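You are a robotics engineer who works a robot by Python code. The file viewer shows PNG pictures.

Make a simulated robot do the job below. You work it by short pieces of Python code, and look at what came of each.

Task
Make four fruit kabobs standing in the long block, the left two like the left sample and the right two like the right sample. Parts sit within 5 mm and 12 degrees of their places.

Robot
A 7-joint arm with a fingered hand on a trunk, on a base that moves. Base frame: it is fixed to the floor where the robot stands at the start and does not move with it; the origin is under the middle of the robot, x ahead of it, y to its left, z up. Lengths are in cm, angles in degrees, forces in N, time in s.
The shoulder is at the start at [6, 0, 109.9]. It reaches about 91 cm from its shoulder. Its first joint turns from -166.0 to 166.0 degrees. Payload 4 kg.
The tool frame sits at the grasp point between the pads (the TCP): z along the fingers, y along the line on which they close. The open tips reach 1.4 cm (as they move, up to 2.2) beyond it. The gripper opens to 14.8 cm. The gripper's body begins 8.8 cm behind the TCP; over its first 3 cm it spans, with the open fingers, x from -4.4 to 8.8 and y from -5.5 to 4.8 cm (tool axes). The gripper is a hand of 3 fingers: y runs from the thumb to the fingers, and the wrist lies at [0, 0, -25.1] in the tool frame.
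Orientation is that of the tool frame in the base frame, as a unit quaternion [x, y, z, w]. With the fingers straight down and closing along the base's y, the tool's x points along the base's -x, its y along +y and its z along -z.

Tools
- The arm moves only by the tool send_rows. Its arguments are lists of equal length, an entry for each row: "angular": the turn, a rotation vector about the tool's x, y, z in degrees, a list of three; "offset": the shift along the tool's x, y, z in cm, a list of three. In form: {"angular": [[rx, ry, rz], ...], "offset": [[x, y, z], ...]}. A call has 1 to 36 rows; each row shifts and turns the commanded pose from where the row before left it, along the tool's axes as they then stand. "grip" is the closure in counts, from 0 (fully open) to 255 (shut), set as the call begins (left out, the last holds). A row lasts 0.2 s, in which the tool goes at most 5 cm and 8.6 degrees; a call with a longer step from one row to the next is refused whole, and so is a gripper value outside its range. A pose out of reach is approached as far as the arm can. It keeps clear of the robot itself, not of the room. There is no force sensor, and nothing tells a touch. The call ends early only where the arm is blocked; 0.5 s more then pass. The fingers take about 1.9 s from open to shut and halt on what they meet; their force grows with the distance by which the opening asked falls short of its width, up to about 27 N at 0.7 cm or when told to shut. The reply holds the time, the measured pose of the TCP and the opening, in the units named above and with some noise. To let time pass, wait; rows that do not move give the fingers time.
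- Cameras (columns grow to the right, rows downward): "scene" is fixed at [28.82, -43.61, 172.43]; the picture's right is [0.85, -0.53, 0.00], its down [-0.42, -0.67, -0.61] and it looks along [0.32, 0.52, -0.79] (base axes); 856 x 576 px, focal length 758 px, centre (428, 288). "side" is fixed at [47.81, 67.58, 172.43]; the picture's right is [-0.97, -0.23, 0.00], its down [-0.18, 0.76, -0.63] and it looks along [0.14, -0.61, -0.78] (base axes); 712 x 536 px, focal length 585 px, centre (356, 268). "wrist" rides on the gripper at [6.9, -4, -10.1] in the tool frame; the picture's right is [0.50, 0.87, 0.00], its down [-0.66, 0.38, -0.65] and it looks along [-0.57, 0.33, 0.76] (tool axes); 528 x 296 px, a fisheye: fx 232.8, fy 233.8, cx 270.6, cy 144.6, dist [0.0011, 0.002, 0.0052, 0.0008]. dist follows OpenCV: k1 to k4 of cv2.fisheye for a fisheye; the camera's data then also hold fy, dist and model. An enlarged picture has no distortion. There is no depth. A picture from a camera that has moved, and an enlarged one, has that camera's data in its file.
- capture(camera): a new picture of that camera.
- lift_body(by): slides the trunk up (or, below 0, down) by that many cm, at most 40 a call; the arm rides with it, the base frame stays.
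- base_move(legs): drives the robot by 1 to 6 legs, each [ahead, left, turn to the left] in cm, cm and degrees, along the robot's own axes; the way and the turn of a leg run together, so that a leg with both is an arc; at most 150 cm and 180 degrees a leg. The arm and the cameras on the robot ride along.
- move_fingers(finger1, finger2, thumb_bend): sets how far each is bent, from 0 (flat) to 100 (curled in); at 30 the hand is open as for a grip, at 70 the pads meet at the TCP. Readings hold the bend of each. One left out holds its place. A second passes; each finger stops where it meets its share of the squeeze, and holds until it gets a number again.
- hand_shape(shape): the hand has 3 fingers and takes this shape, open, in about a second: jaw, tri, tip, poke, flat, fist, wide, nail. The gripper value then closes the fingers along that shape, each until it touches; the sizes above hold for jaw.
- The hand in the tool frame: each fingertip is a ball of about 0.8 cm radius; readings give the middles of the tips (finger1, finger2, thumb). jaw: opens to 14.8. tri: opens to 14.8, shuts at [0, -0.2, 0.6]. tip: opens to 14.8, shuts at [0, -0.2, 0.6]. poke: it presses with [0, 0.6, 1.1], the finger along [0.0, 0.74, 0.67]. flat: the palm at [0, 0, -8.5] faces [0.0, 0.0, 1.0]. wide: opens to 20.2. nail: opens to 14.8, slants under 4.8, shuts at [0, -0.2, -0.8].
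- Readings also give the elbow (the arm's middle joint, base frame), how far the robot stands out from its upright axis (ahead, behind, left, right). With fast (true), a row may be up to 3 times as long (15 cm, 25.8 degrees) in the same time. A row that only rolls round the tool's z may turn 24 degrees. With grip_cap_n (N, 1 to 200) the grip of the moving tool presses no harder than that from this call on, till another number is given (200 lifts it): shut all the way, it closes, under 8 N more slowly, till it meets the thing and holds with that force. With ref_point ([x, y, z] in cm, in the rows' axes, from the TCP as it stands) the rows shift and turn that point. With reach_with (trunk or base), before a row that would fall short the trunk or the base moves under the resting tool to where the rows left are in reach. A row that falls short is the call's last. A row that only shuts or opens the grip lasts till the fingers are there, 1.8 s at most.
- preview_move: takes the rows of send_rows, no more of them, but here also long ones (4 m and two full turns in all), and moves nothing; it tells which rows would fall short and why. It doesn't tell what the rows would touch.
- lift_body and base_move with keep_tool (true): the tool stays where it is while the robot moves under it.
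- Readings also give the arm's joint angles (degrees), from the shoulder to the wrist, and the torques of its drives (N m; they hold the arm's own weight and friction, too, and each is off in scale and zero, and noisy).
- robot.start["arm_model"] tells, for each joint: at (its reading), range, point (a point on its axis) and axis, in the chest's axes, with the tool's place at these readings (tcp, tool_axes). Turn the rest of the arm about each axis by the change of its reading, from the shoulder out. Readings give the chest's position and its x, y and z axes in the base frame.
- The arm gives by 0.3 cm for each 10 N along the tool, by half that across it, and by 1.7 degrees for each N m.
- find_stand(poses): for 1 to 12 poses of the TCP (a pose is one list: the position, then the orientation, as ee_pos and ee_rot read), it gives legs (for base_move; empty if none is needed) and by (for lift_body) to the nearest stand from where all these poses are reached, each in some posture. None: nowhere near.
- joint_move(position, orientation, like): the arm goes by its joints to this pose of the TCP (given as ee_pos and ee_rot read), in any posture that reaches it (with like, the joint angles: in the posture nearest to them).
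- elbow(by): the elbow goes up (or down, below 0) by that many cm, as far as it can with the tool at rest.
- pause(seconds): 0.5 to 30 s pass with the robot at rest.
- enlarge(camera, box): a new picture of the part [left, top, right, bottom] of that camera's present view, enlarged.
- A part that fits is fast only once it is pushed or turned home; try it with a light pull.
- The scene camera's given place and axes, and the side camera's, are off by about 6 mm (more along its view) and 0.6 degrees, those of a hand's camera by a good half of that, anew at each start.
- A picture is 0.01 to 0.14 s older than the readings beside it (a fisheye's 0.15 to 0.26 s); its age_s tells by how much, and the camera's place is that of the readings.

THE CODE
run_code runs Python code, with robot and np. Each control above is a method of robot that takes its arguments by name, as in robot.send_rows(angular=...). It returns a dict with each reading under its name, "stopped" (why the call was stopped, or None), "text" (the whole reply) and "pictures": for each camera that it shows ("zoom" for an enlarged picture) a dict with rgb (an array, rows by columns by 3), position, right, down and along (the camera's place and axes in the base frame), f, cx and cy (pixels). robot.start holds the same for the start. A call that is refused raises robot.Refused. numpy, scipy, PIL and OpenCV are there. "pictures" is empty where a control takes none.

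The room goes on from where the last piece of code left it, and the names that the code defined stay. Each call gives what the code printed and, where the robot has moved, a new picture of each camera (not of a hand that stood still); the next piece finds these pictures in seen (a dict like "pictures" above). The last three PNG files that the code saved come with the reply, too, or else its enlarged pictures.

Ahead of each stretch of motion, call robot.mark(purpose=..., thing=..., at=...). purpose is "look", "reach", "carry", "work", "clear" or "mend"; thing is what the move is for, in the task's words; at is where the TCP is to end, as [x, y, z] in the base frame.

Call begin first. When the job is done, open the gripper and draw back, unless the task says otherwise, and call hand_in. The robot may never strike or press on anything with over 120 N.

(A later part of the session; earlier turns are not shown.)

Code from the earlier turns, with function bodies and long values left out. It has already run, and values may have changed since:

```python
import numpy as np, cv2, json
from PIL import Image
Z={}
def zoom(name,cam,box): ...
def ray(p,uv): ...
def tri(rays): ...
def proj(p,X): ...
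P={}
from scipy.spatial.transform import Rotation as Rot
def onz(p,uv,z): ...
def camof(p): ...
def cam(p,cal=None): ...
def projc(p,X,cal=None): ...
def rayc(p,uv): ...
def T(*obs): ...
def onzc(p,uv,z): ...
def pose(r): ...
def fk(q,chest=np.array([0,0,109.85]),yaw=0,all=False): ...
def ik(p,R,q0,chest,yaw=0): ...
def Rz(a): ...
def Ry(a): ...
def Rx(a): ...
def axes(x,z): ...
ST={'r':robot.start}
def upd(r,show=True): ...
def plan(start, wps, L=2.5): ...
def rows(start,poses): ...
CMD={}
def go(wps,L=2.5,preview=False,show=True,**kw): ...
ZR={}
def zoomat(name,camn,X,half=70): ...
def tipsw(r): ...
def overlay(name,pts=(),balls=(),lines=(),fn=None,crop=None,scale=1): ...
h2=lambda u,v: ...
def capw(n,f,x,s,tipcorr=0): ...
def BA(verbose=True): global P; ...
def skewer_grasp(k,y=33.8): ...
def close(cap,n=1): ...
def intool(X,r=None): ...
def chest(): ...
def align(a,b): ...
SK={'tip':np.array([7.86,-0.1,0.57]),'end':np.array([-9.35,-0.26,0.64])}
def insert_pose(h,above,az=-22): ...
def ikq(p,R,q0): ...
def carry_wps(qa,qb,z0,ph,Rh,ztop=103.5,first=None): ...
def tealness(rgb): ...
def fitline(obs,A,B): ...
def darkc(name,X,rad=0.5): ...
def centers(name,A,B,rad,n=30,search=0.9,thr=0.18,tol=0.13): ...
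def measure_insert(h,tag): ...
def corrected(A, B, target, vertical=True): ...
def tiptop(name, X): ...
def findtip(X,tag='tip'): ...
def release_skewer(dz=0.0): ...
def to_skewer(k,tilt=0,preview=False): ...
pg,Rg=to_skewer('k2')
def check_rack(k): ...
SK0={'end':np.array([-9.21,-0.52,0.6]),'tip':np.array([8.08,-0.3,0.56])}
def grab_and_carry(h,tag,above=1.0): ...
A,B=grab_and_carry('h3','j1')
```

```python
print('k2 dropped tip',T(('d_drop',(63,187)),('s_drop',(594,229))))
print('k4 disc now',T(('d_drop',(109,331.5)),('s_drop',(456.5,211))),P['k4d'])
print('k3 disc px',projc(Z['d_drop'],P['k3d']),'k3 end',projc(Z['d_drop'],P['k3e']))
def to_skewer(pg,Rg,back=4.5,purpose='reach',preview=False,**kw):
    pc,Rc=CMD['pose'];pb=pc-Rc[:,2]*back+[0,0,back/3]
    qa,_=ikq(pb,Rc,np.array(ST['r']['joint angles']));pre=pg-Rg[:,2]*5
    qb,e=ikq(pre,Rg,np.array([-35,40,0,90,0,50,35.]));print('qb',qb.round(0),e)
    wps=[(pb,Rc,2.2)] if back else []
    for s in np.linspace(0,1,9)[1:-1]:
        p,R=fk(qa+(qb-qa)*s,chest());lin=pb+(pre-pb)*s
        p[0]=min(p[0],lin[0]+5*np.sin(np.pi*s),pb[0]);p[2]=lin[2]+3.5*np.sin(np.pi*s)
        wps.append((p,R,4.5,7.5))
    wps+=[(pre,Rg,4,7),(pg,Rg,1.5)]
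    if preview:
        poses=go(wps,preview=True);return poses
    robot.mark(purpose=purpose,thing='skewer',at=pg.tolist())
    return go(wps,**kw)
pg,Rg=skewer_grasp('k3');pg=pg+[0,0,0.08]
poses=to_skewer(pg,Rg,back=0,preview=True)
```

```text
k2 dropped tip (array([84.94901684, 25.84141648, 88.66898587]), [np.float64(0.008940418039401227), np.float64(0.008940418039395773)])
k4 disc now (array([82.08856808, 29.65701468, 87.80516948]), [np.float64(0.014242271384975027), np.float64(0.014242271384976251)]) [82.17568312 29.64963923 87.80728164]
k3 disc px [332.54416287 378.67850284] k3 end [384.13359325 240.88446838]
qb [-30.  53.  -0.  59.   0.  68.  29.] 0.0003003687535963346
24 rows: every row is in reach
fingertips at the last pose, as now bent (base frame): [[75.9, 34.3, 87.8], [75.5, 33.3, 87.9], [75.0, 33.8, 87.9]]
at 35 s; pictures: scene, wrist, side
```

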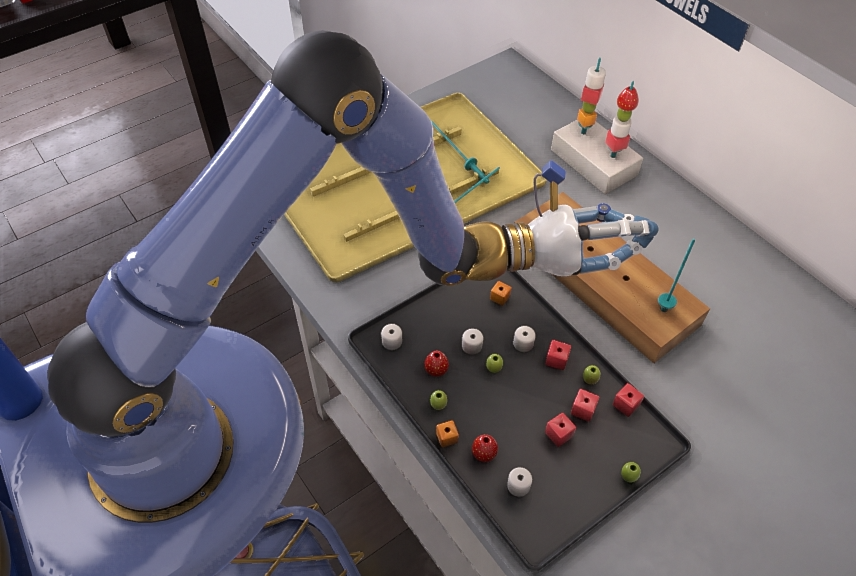

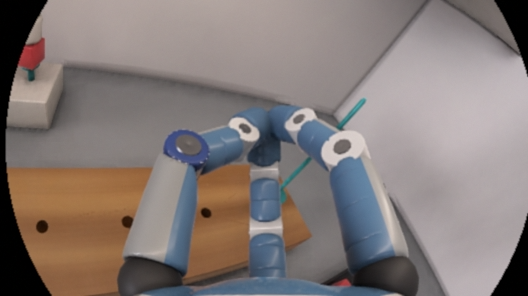

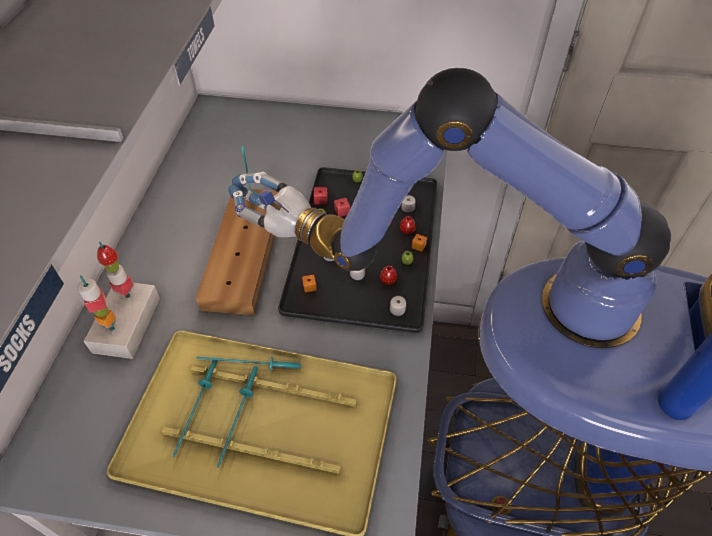

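```python
pg=pg+[-0.1,0,0]
r=to_skewer(pg,Rg,back=0,grip=210,grip_cap_n=6)
def rod_in_hand(tag,E=None,Tp=None,use=('scene','side','wrist')):
    # axis of the skewer near the fingers from all cameras; returns its ends in the world
    r=ST['r'];p,R=pose(r)
    if E is None: E=p+R@np.array([-9.2,-0.3,0.6]);Tp=p+R@np.array([8.05,-0.3,0.6])
    u=(Tp-E)/np.linalg.norm(Tp-E);obs=[]
    zoomat('s_'+tag,'scene',E+u*8,72);zoomat('d_'+tag,'side',E+u*10,60)
    zoom('w_'+tag,'wrist',[180,0,410,240]);ZR['w_'+tag]=r
    for s,c in zip('sdw',('scene','side','wrist')):
        if c not in use: continue
        o2=centers(s+'_'+tag,E+u*6,E+u*16.3,0.195,n=40,thr=0.12,tol=0.07);o1=centers(s+'_'+tag,E+u*0.6,E+u*3.8,0.405,n=15,thr=0.12,tol=0.07)
        print(c,len(o1),len(o2),end='; ');obs+=o1+o2
    A,B,sd=fitline(obs,E,Tp);a,b=intool(A),intool(B);m=a+(b-a)*(-a[0])/(b[0]-a[0])
    print('\n rod in tool',a.round(2),b.round(2),'at tips',m.round(2),'sd',round(sd,3),'tips',r['fingertips'])
    return A,B
A,B=rod_in_hand('k3')
overlay('w_k3',lines=[[A,B]],fn='a.png');overlay('s_k3',lines=[[A,B]],fn='b.png');overlay('d_k3',lines=[[A,B]],fn='c.png')
```

```text
qb [-30.  53.  -0.  59.   0.  68.  29.] 0.00029471831760703835
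t 39.9 stopped None pos [75.22, 33.63, 88.36] rot [0.705, 0.709, 0.0, 0.002] w 2.59 bend [63.0, 63.0, 63.0] 
 tips [[1.86, 1.07, 0.59], [-1.76, 1.0, 0.54], [0.06, -2.11, 0.62]] q [-30.1, 56.3, -0.9, 61.6, 0.9, 62.0, 28.8] elbow [48.95, 18.96, 125.65] chest [16.87, 3.9, 109.92]
 rows 24 err [-0.16 -0.17 -0.12] [-0.16 -0.16 -0.24]
scene 8 33; side 0 22; wrist 7 38; 
 rod in tool [-9.2  -0.33  0.34] [ 8.05 -0.22  0.42] at tips [ 0.   -0.27  0.38] sd 0.034 tips [[1.86, 1.07, 0.59], [-1.76, 1.0, 0.54], [0.06, -2.11, 0.62]]
at 40 s; pictures: scene, wrist, side, a.png, b.png, c.png
```

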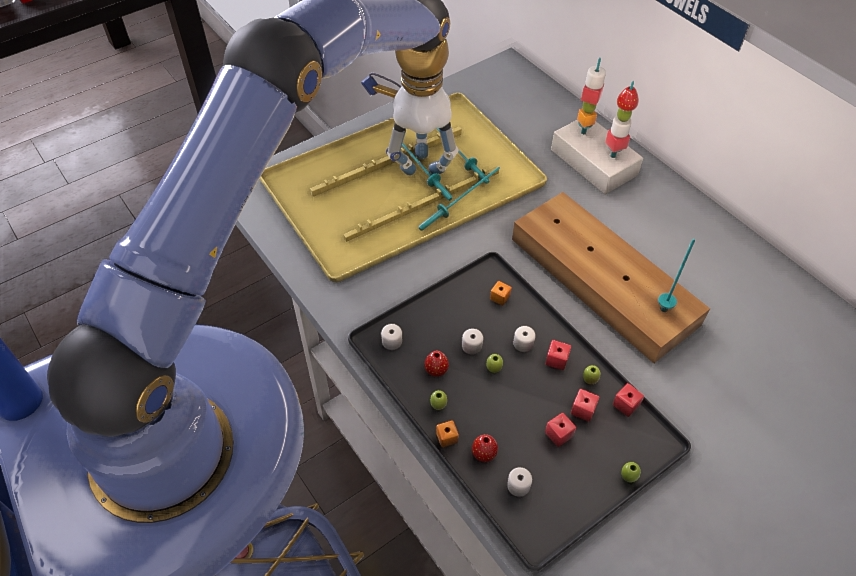

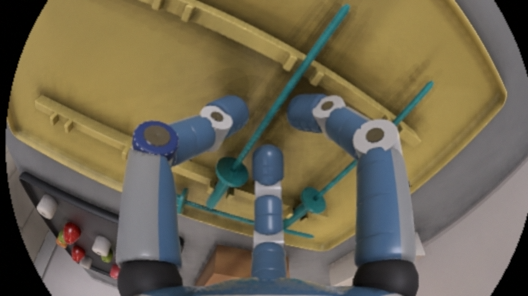

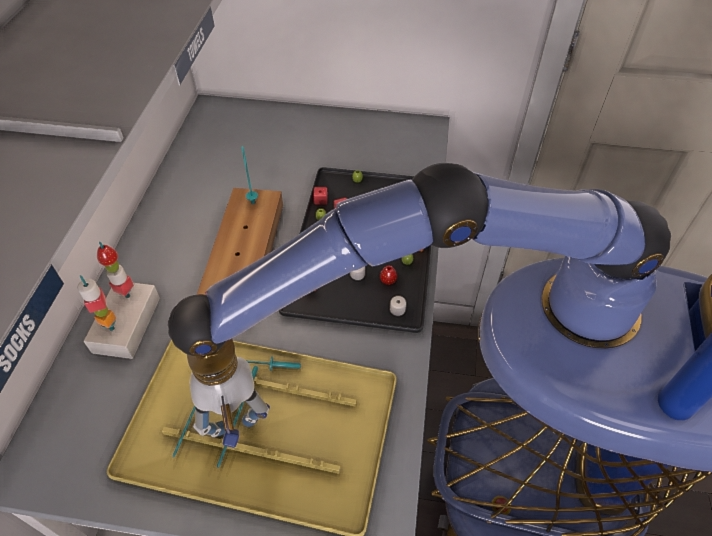

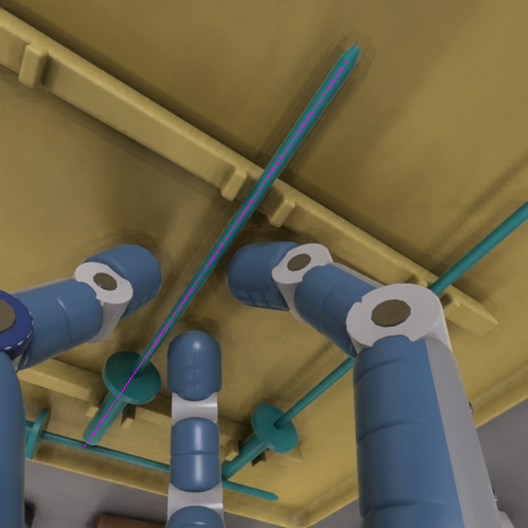

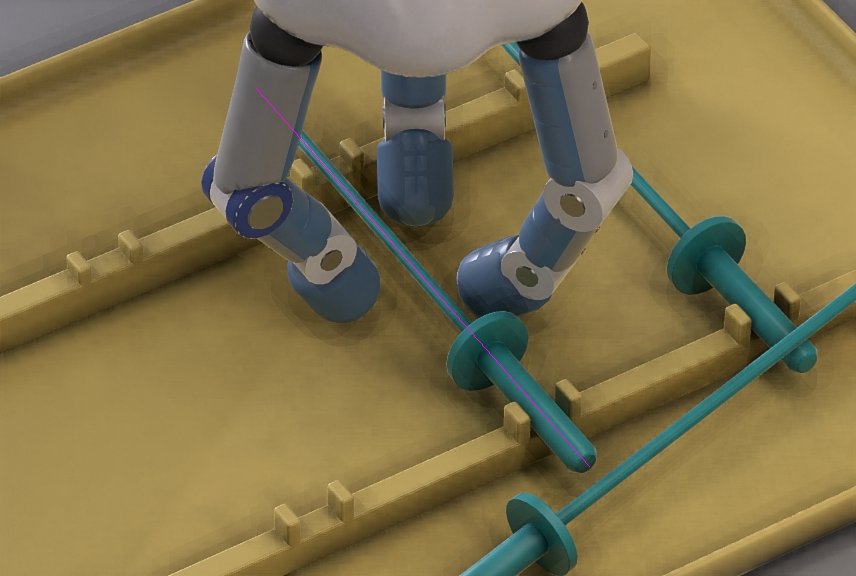

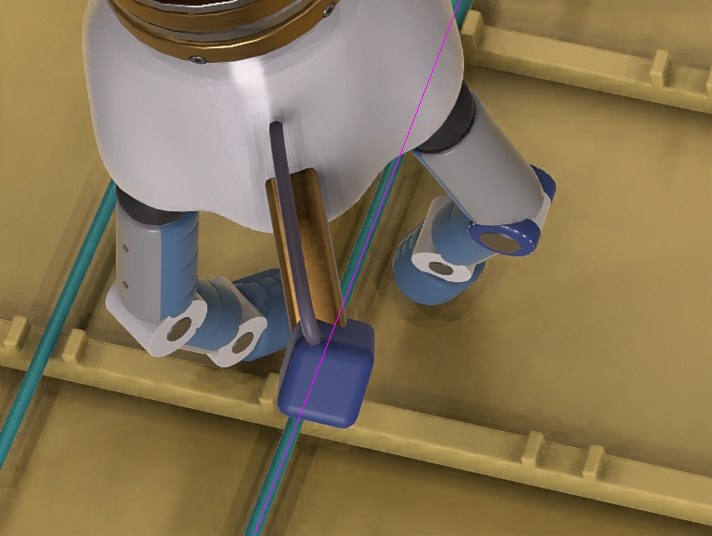

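```python
pc,Rc=CMD['pose'];pg=pc+[0.03,0.1,0.16]
robot.mark(purpose='reach',thing='skewer',at=pg.tolist())
r=go([(pg,Rc,0.3)],L=0.6)
def grip(v,cap=None,n=1):
    kw={} if cap is None else {'grip_cap_n':cap}
    return upd(robot.send_rows(angular=[[0,0,0]]*n,offset=[[0,0,0]]*n,grip=v,**kw))
r=grip(243,6)
A,B=rod_in_hand('k3b')
Image.fromarray(Z['w_k3b']['rgb']).resize((1056,1056),Image.BICUBIC).save('a.png');Image.fromarray(Z['s_k3b']['rgb']).save('b.png')
```

```text
t 40.5 stopped None pos [75.22, 33.92, 88.73] rot [0.705, 0.709, 0.001, 0.001] w 2.59 bend [63.0, 63.0, 63.0] 
 tips [[1.86, 1.07, 0.59], [-1.76, 1.0, 0.54], [0.06, -2.11, 0.62]] q [-30.2, 56.4, -0.9, 61.3, 0.9, 62.2, 28.9] elbow [48.78, 19.26, 125.46] chest [16.86, 3.9, 109.92]
 rows 1 err [-0.19  0.02  0.09] [ 0.   -0.16 -0.24]
t 41.8 stopped None pos [75.23, 33.92, 88.71] rot [0.705, 0.709, 0.001, 0.001] w 0.77 bend [70.0, 70.0, 68.0] 
 tips [[0.74, 0.47, 0.48], [-0.78, 0.62, 0.3], [-0.03, -0.95, 0.51]] q [-30.2, 56.4, -0.9, 61.3, 0.9, 62.2, 28.9] elbow [48.78, 19.26, 125.46] chest [16.87, 3.9, 109.92]
scene 14 9; side 0 9; wrist 4 23; 
 rod in tool [-9.2   0.18  1.09] [ 8.05 -0.04  0.87] at tips [0.   0.06 0.97] sd 0.008 tips [[0.74, 0.47, 0.48], [-0.78, 0.62, 0.3], [-0.03, -0.95, 0.51]]
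at 42 s; pictures: scene, wrist, side, a.png, b.png
```

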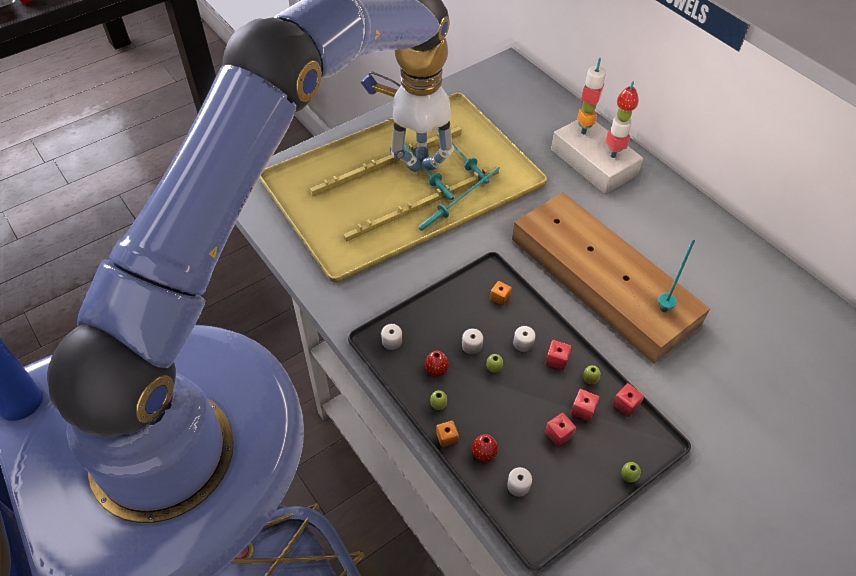

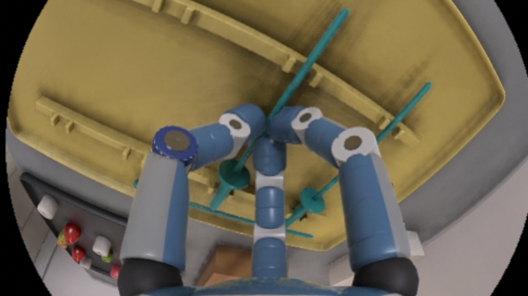

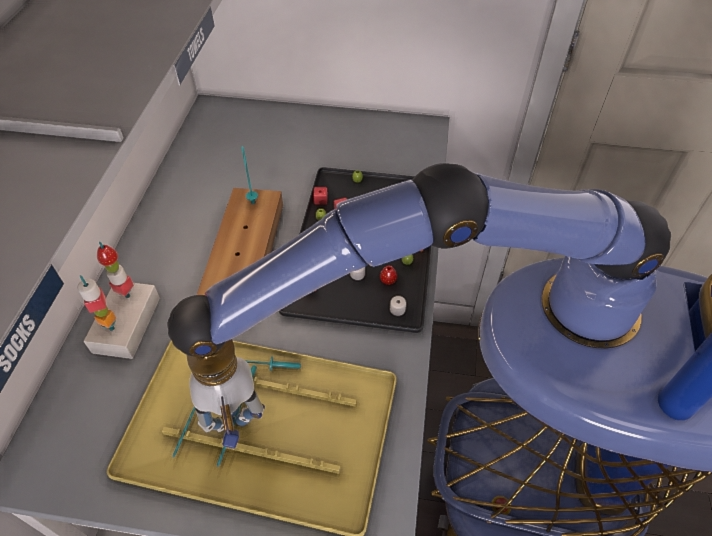

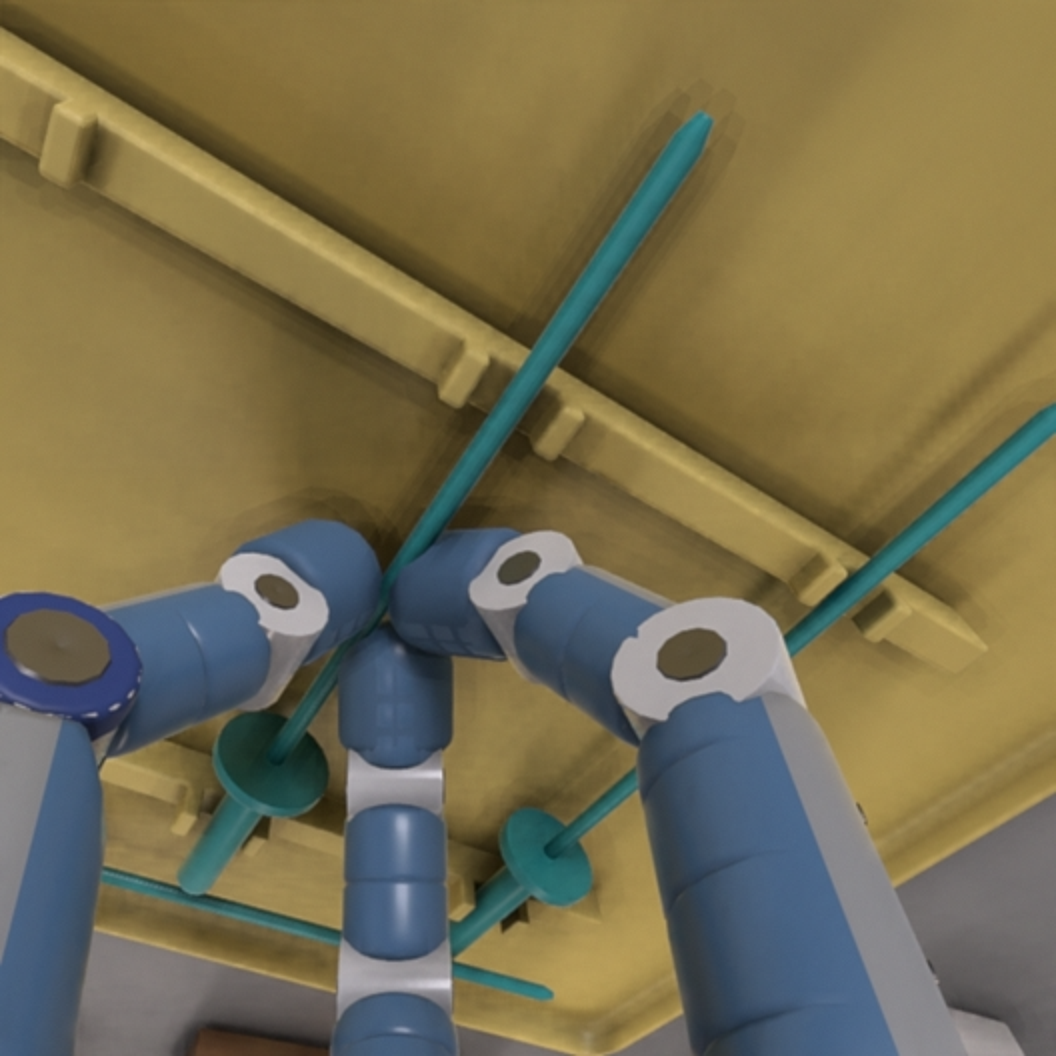

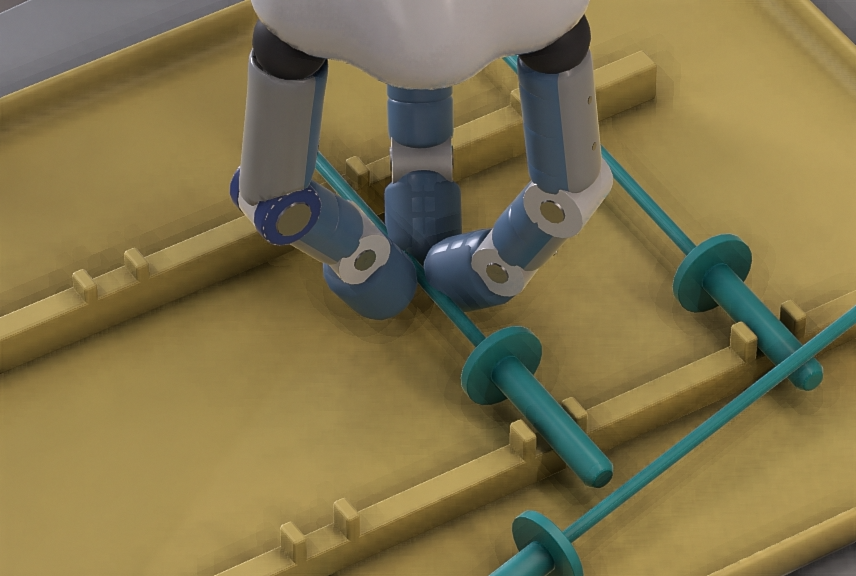

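```python
def wcam_tool(name):
    # wrist camera pose in the tool frame (calibrated)
    p=Z[name];r=ZR[name];pp,RR=pose(r);o,R=cam(p);return RR.T@(o-pp),RR.T@R
WC=[wcam_tool(n) for n in Z if n[0]=='w' and n in ZR]
WO=np.mean([w[0] for w in WC],0);WR=Rot.from_matrix(np.array([w[1] for w in WC])).mean().as_matrix()
print(WO,np.std([w[0] for w in WC],0))
def wray(name,uv):
    p=Z[name];d=WR@np.array([(uv[0]-p['cx'])/p['f'],(uv[1]-p['cy'])/p['f'],1]);return d/np.linalg.norm(d)
def wproj(name,X):
    p=Z[name];v=(np.asarray(X,float)-WO)@WR;return np.stack([p['cx']+p['f']*v[...,0]/v[...,2],p['cy']+p['f']*v[...,1]/v[...,2]],-1)
def rod_w(name,show=False):
    p=Z[name];t1,t2=tealness(p['rgb']);m=((t1>0.14)&(t2<0.06)).astype(np.uint8)
    m=cv2.morphologyEx(m,cv2.MORPH_OPEN,np.ones((3,3),np.uint8))
    n,lab,st,ce=cv2.connectedComponentsWithStats(m)
    def comp(X):
        c=wproj(name,X);ys,xs=np.nonzero(lab);i=np.argmin((xs-c[0])**2+(ys-c[1])**2);ys2,xs2=np.nonzero(lab==lab[ys[i],xs[i]]);return np.stack([xs2,ys2],1).astype(float)
    a,b=wproj(name,[-4.3,-0.3,0.55]),wproj(name,[8,-0.3,0.55]);u=(b-a)/np.linalg.norm(b-a);nn=np.array([-u[1],u[0]])
    pt=comp([6.5,-0.3,0.55]);s=pt@u;k=p['f']/11.3
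    tipc=pt[s>s.max()-0.1*k].mean(0)
    pdsc=comp([-4.3,-0.3,0.55]);pdsc=pdsc[np.linalg.norm(pdsc-a,axis=1)<p['f']/15.5*2.3]
    t=pdsc@nn;t0=(t.max()+t.min())/2;w=(t.max()-t.min())/2
    dc=(pdsc[t>t0+0.6*w].mean(0)+pdsc[t<t0-0.6*w].mean(0))/2
    d1,d2=wray(name,tipc),wray(name,dc);d1=d1/d1[2];d2=d2/d2[2]
    h=12.3/np.linalg.norm(d1-d2);Xt=WO+h*d1;Xd=WO+h*d2;mid=Xd+(Xt-Xd)*(-Xd[0])/(Xt[0]-Xd[0])
    print(name,'tip',Xt.round(2),'disc',Xd.round(2),'at tips y,z',mid[1:].round(2),'tips z',[t[2] for t in ZR[name]['fingertips']])
    return Xt,Xd,mid
for n in ['w_3b','w_4','w_i1','w_i3','w_k','w_g','w_k3','w_k3b']: rod_w(n)
```

```text
[  7.20150798  -3.89967498 -10.15393372] [0.09935905 0.08214836 0.0636912 ]
w_3b tip [ 8.07 -0.51  0.61] disc [-4.23 -0.35  0.61] at tips y,z [-0.41  0.61] tips z [0.48, 0.59, 0.65]
w_4 tip [ 8.06 -0.19  0.53] disc [-4.24 -0.35  0.53] at tips y,z [-0.3   0.53] tips z [0.51, 0.45, 0.65]
w_i1 tip [ 8.07 -0.21  0.53] disc [-4.23 -0.38  0.53] at tips y,z [-0.32  0.53] tips z [0.51, 0.54, 0.65]
w_i3 tip [ 8.07 -0.21  0.53] disc [-4.23 -0.38  0.53] at tips y,z [-0.32  0.53] tips z [0.51, 0.53, 0.65]
w_k tip [ 8.12 -0.34  0.59] disc [-4.18 -0.33  0.59] at tips y,z [-0.33  0.59] tips z [0.55, 0.53, 0.64]
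w_g tip [ 8.12 -0.25  0.49] disc [-4.18 -0.38  0.49] at tips y,z [-0.34  0.49] tips z [0.68, 0.55, 0.76]
w_k3 tip [ 8.1  -0.32  0.6 ] disc [-4.2  -0.36  0.6 ] at tips y,z [-0.35  0.6 ] tips z [0.59, 0.54, 0.62]
w_k3b tip [ 7.92 -0.25  0.6 ] disc [-4.38 -0.15  0.6 ] at tips y,z [-0.19  0.6 ] tips z [0.48, 0.3, 0.51]
at 42 s; pictures: none, as the robot has not moved
```

```python
for tag in ('k3','k3b'):
    r_=ZR['w_'+tag];p,R=pose(r_);E=p+R@np.array([-9.2,-0.3,0.6]);Tp=p+R@np.array([8.05,-0.3,0.6]);u=(Tp-E)/17.25;obs=[]
    for s in 'sd':
        o=centers(s+'_'+tag,E+u*6,E+u*16.3,0.195,n=60,thr=0.12,tol=0.07)+centers(s+'_'+tag,E+u*0.6,E+u*3.8,0.405,n=15,thr=0.12,tol=0.07);obs+=o;print(len(o),end=' ')
    print(fitline(obs,E,Tp))
# palm outline shift between the two scene pictures
a,b=Z['s_k3'],Z['s_k3b'];print(a['cx'],a['cy'],a['f'],b['cx'],b['cy'],b['f'])
a,b=Z['d_k3'],Z['d_k3b'];print(a['cx'],a['cy'],a['f'],b['cx'],b['cy'],b['f'])
Image.fromarray(Z['d_k3b']['rgb']).save('a.png')
Image.fromarray(np.hstack([Z['s_k3b']['rgb'][150:360,300:540],Z['s_h4']['rgb'][150:360,270:510]])).resize((1440,630),Image.BICUBIC).save('b.png')
```

```text
57 34 (array([75.13072153, 24.4274538 , 87.70527216]), array([75.14619255, 41.67753623, 87.58184383]), np.float64(0.005528651194746963))
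27 14 (array([75.38657672, 24.72073113, 87.77311606]), array([75.12752587, 41.96954224, 87.8571379 ]), np.float64(0.002438112854686569))
451.8 991.7 4503.0 457.7 1009.5 4503.0
1062.8 -630.2 3448.1 1073.9 -639.8 3473.4
at 42 s; pictures: a.png, b.png
```

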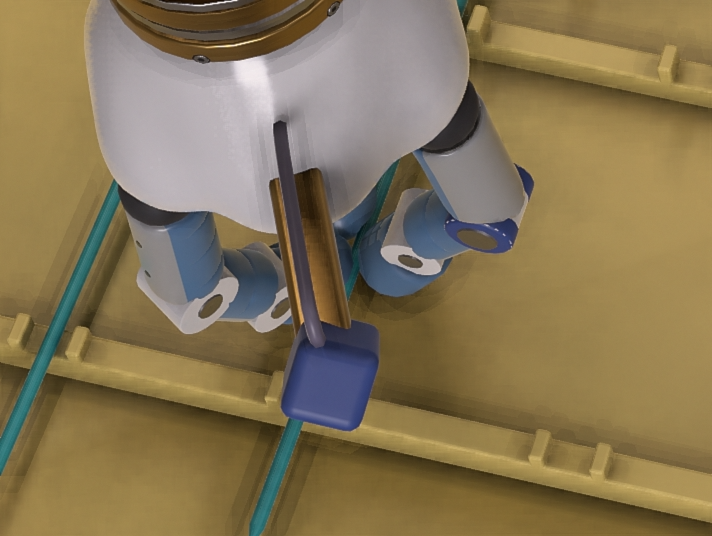

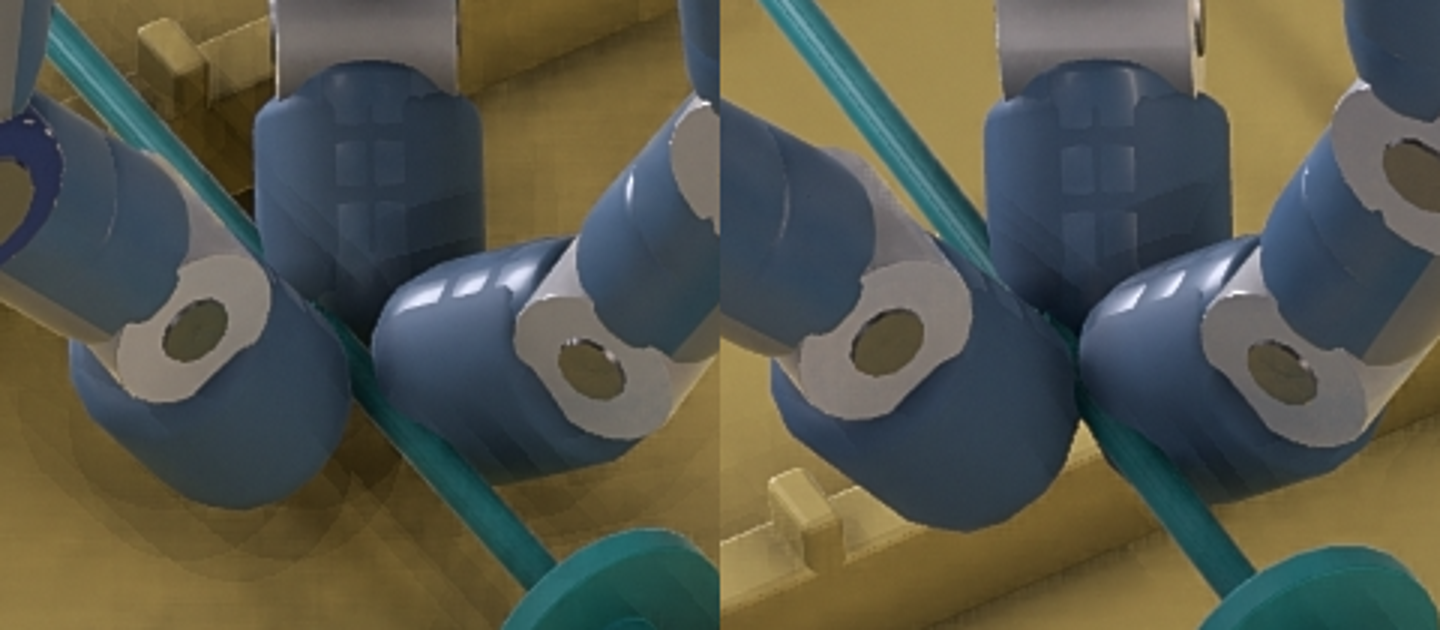

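```python
def wz(name):
    zoom(name,'wrist',[180,0,410,240]);ZR[name]=ST['r'];return name
pc,Rc=CMD['pose']
robot.mark(purpose='carry',thing='skewer',at=(pc+[0,0,3]).tolist())
r=go([(pc+[0,0,3],Rc,0.8)],L=2)
rod_w(wz('w_l1'))
import time
time.sleep(2);r=upd(robot.pause(seconds=1.0))
rod_w(wz('w_l2'))
```

```text
t 43.5 stopped None pos [75.34, 34.0, 91.61] rot [0.705, 0.709, 0.001, 0.001] w 0.85 bend [70.0, 69.0, 68.0] 
 tips [[0.74, 0.47, 0.48], [-0.95, 0.52, 0.48], [0.01, -1.15, 0.44]] q [-30.1, 54.2, -0.9, 60.0, 0.9, 65.7, 28.8] elbow [48.14, 18.81, 126.65] chest [16.87, 3.9, 109.92]
 rows 6 err [-0.07  0.1  -0.03] [ 0.   -0.16 -0.24]
w_l1 tip [ 7.88 -0.54 -0.34] disc [-4.42 -0.38 -0.34] at tips y,z [-0.44 -0.34] tips z [0.48, 0.48, 0.44]
t 44.5 stopped None pos [75.34, 34.0, 91.61] rot [0.705, 0.709, 0.001, 0.001] w 0.64 bend [69.0, 68.0, 68.0] 
 tips [[0.76, 0.51, 0.62], [-1.02, 0.58, 0.53], [0.01, -1.11, 0.69]] q [-30.1, 54.2, -0.9, 60.0, 0.9, 65.8, 28.8] elbow [48.14, 18.81, 126.65] chest [16.87, 3.9, 109.92]
w_l2 tip [ 7.86 -0.59 -0.32] disc [-4.43 -0.4  -0.32] at tips y,z [-0.47 -0.32] tips z [0.62, 0.53, 0.69]
at 44 s; pictures: scene, wrist, side, 138_zoom.png, 140_zoom.png
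```

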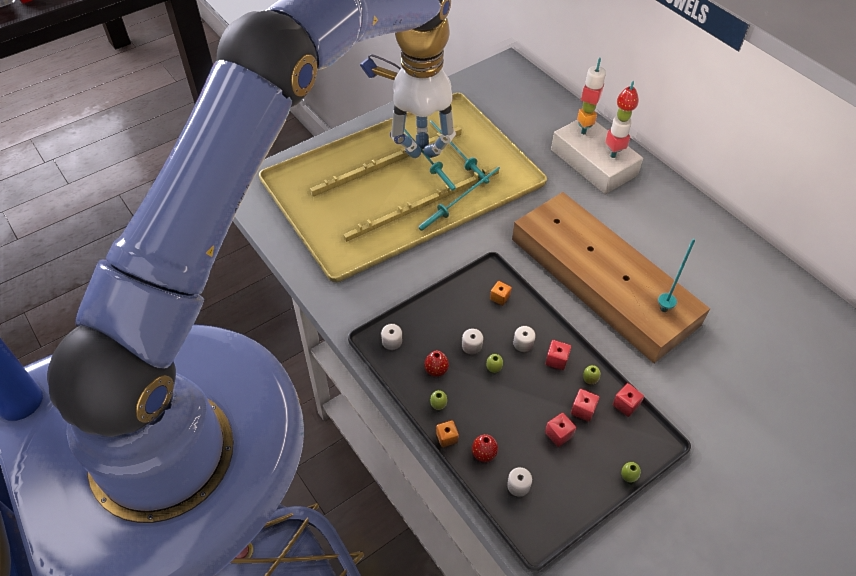

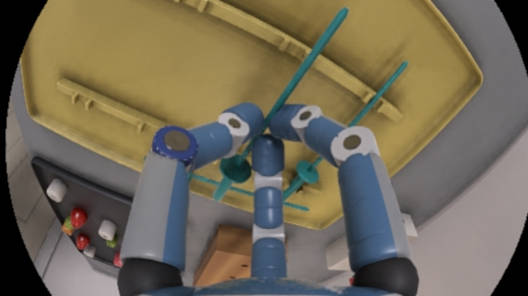

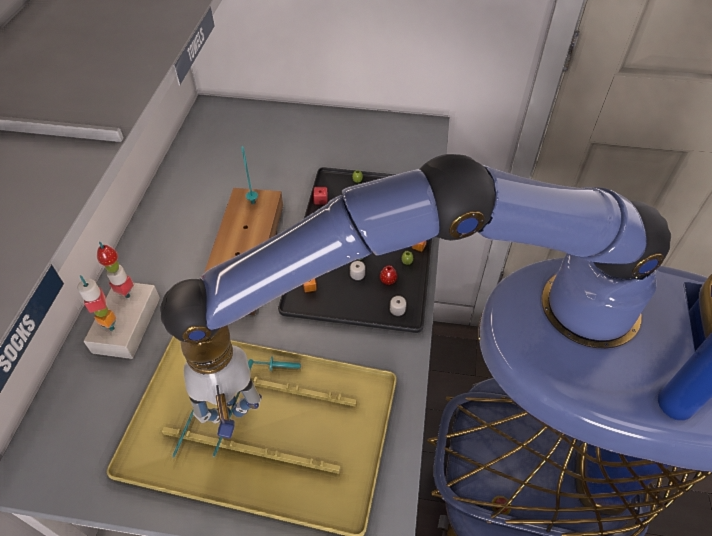

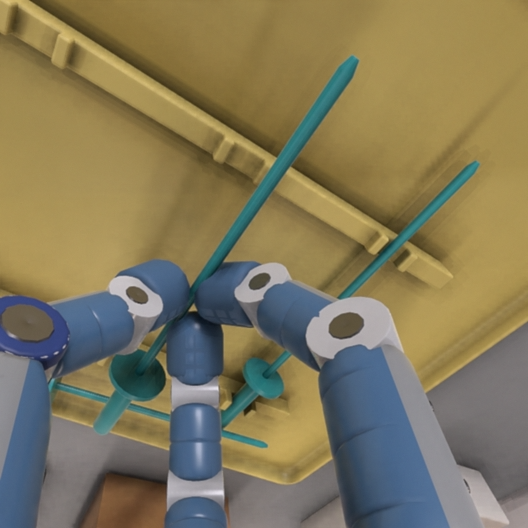

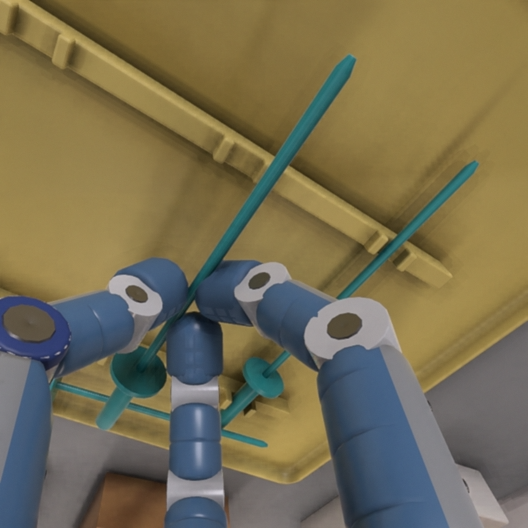

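```python
r=ST['r'];p,R=pose(r)
zoomat('s_l','scene',p+[0,-2,0],72);zoomat('d_l','side',p+[0,2,0],60)
Image.fromarray(Z['s_l']['rgb']).save('a.png');Image.fromarray(Z['d_l']['rgb']).save('b.png')
Image.fromarray(Z['w_l2']['rgb']).resize((1056,1056),Image.BICUBIC).save('c.png')
```

```text
at 44 s; pictures: a.png, b.png, c.png
```

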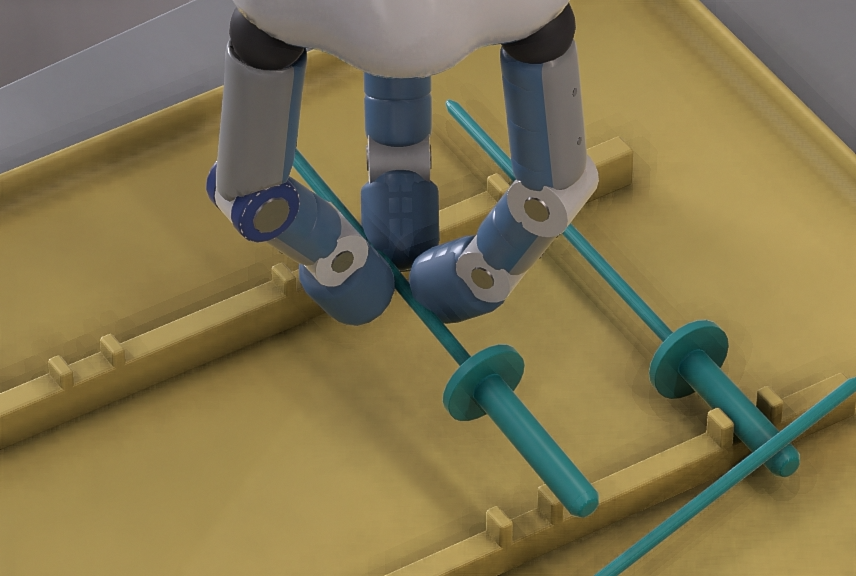

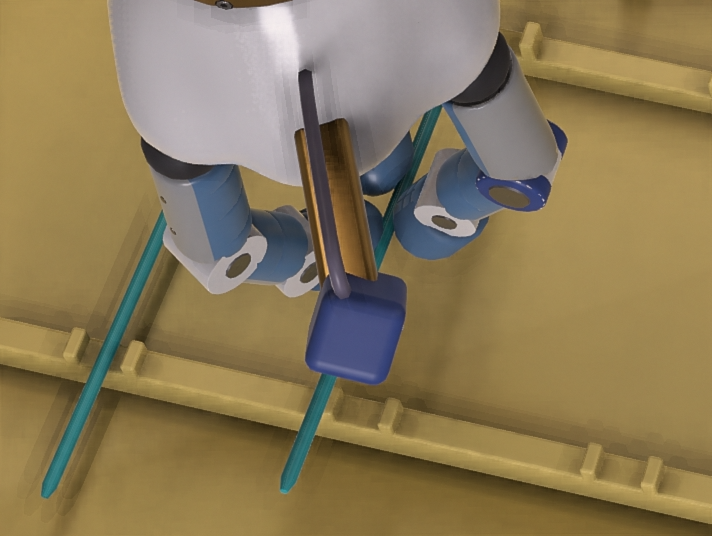

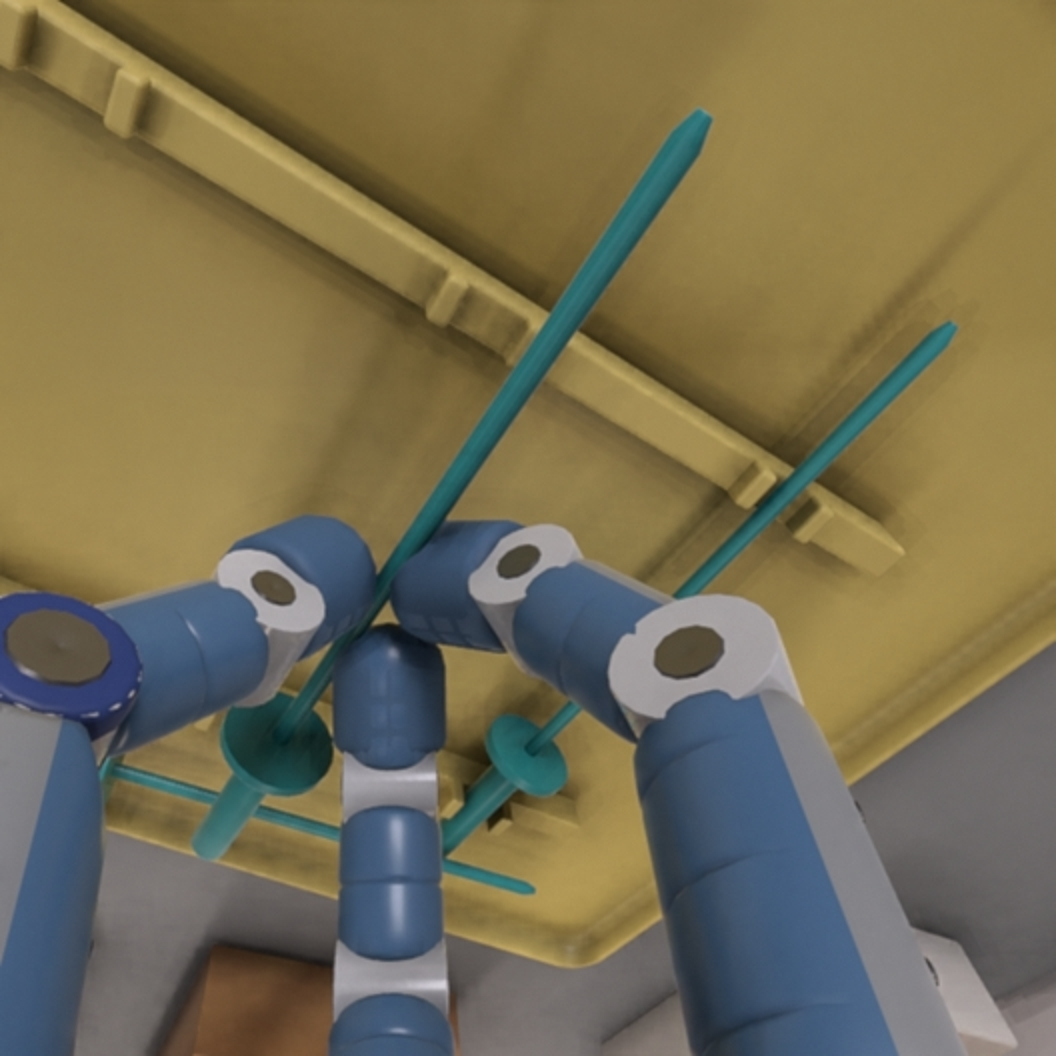

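```python
for nm,o in [('tip',[('d_l',(285,490)),('w_l2',h2(702,115))]),('disc',[('s_l',(483.5,382.5)),('w_l2',h2(277,746))]),('end',[('s_l',(583,501)),('w_l2',h2(208,845))])]:
    X,e=T(*o);print(nm,X.round(2),intool(X).round(2),np.round(e,2))
A,B=rod_in_hand('l3',E=p+R@np.array([-9.2,0,1.9]),Tp=p+R@np.array([8,-0.5,-0.3]))
A,B=rod_in_hand('l3',E=A,Tp=B)
r=upd(robot.pause(seconds=1.0))
A,B=rod_in_hand('l4',E=A,Tp=B)
```

```text
tip [74.87 41.75 91.84] [ 7.75 -0.42 -0.23] [0.02 0.02]
disc [75.39 29.43 90.44] [-4.57  0.02  1.17] [0.06 0.06]
end [75.56 24.86 89.92] [-9.14  0.17  1.69] [0.06 0.06]
scene 15 10; side 0 12; wrist 6 21; 
 rod in tool [-9.15  0.39  2.23] [ 8.01 -0.42 -0.24] at tips [ 0.   -0.05  0.92] sd 0.016 tips [[0.76, 0.51, 0.62], [-1.02, 0.58, 0.53], [0.01, -1.11, 0.69]]
scene 15 9; side 0 13; wrist 3 23; 
 rod in tool [-9.15  0.37  2.19] [ 8.01 -0.42 -0.21] at tips [ 0.   -0.05  0.91] sd 0.015 tips [[0.76, 0.51, 0.62], [-1.02, 0.58, 0.53], [0.01, -1.11, 0.69]]
t 45.5 stopped None pos [75.34, 34.0, 91.62] rot [0.705, 0.709, 0.0, 0.002] w 0.73 bend [70.0, 70.0, 68.0] 
 tips [[0.78, 0.46, 0.49], [-0.86, 0.51, 0.32], [0.01, -0.94, 0.6]] q [-30.1, 54.2, -0.9, 60.0, 0.8, 65.8, 28.8] elbow [48.14, 18.81, 126.65] chest [16.87, 3.9, 109.92]
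scene 15 9; side 0 11; wrist 2 20; 
 rod in tool [-8.92  1.07  3.57] [ 7.83 -0.93 -1.33] at tips [0.   0.   0.96] sd 0.057 tips [[0.78, 0.46, 0.49], [-0.86, 0.51, 0.32], [0.01, -0.94, 0.6]]
at 45 s; pictures: scene, wrist, side, 151_zoom.png, 152_zoom.png, 153_zoom.png
```

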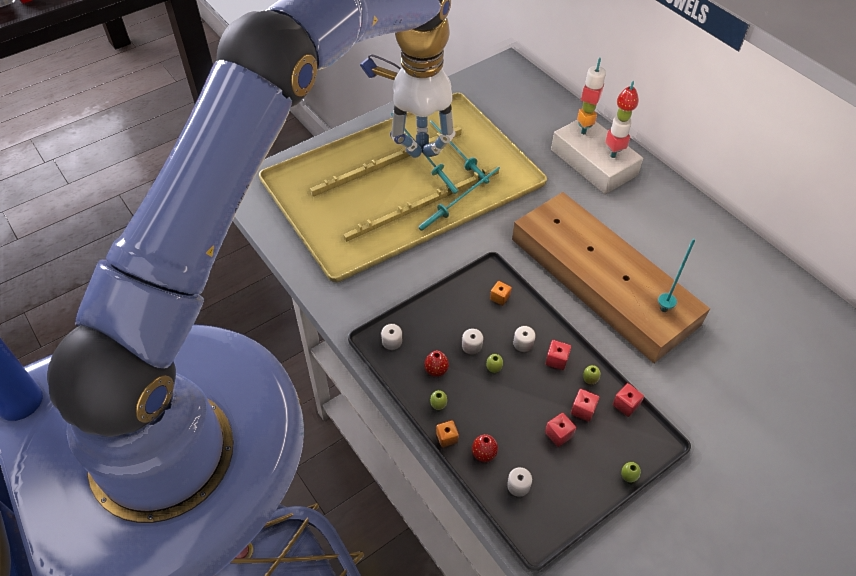

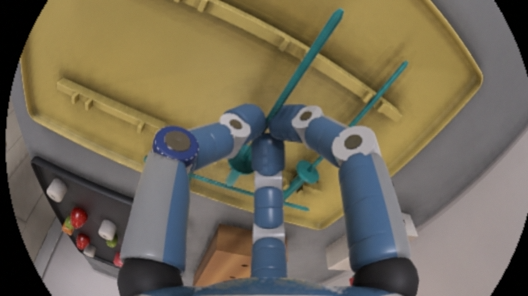

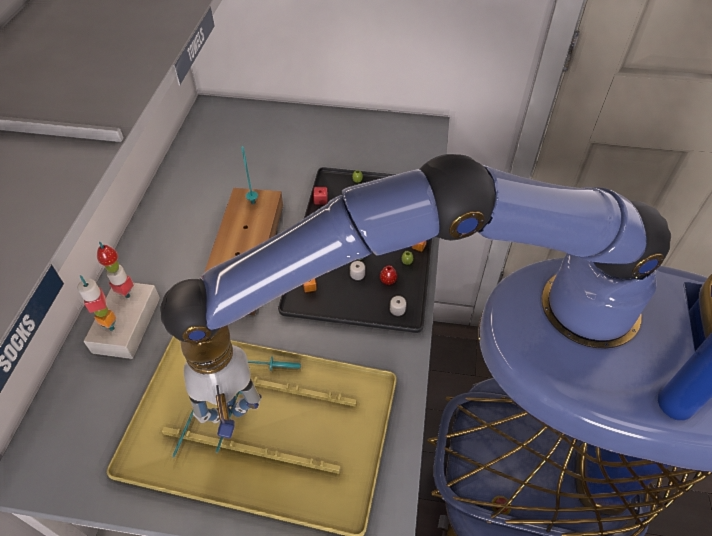

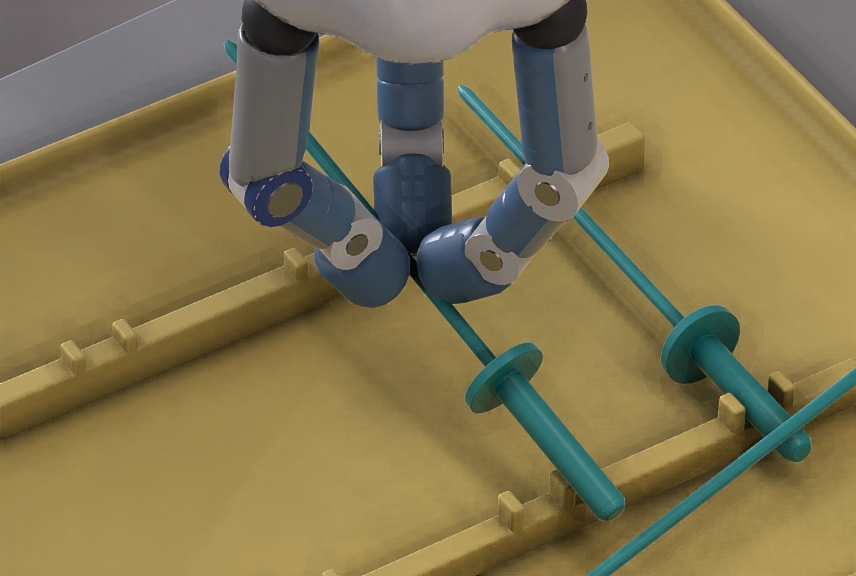

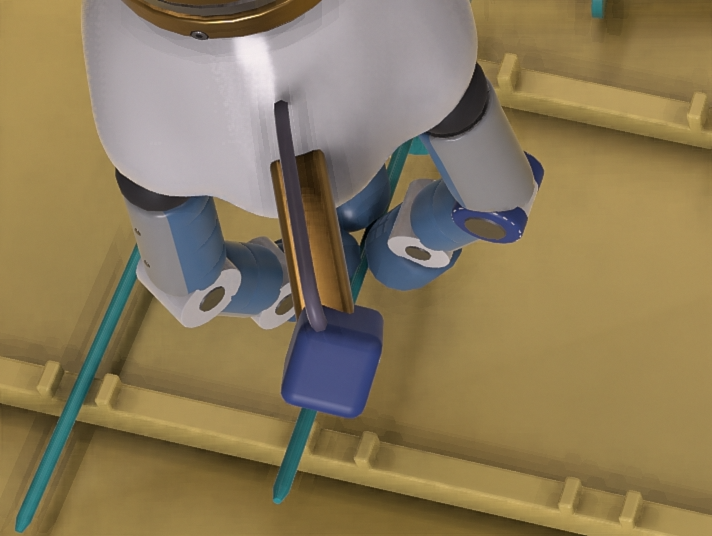

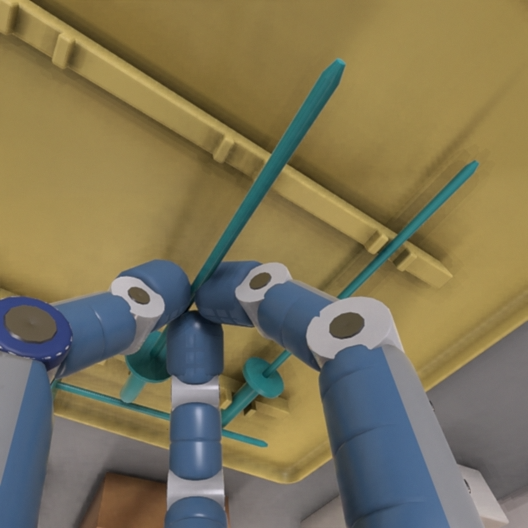

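```python
pc,Rc=CMD['pose'];Ry7=Rc@Rz(6.8)
pback=pc+[-0.2,0,-2.95]
robot.mark(purpose='mend',thing='skewer',at=pback.tolist())
r=go([(pc+[-0.22,0,-0.1],Ry7,0.8,5),(pc+[-0.22,0,-1.0],Ry7,0.8),(pback,Rc,0.8)],L=1)
r=grip(218,12)
rod_w(wz('w_m1'))
A,B=rod_in_hand('m1',use=('scene','side'));print(A,B)
```

```text
t 47.2 stopped None pos [75.19, 33.88, 88.7] rot [0.704, 0.71, -0.001, 0.002] w 0.63 bend [68.0, 68.0, 68.0] 
 tips [[1.06, 0.62, 0.6], [-0.95, 0.58, 0.6], [0.0, -1.2, 0.61]] q [-30.2, 56.1, -0.9, 61.5, 0.7, 62.5, 28.9] elbow [48.79, 18.72, 125.3] chest [16.86, 3.9, 109.92]
 rows 6 err [-0.02 -0.02  0.01] [-0.24 -0.08 -0.07]
t 47.9 stopped None pos [75.19, 33.89, 88.67] rot [0.704, 0.71, -0.001, 0.002] w 2.06 bend [64.0, 64.0, 64.0] 
 tips [[1.64, 0.89, 0.64], [-1.59, 0.81, 0.57], [0.01, -1.87, 0.54]] q [-30.2, 56.1, -0.9, 61.6, 0.7, 62.4, 29.0] elbow [48.79, 18.72, 125.3] chest [16.87, 3.9, 109.92]
w_m1 tip [ 8.13 -0.57  0.86] disc [-4.17 -0.27  0.86] at tips y,z [-0.37  0.86] tips z [0.64, 0.57, 0.54]
scene 10 28; side 0 23; 
 rod in tool [-9.2  -0.05  0.98] [ 8.05 -0.43  1.02] at tips [ 0.   -0.25  1.  ] sd 0.012 tips [[1.64, 0.89, 0.64], [-1.59, 0.81, 0.57], [0.01, -1.87, 0.54]]
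[75.22218834 24.6858627  87.72956955] [74.69014305 41.93163397 87.61390791]
at 48 s; pictures: scene, wrist, side, 158_zoom.png, 159_zoom.png, 160_zoom.png
```

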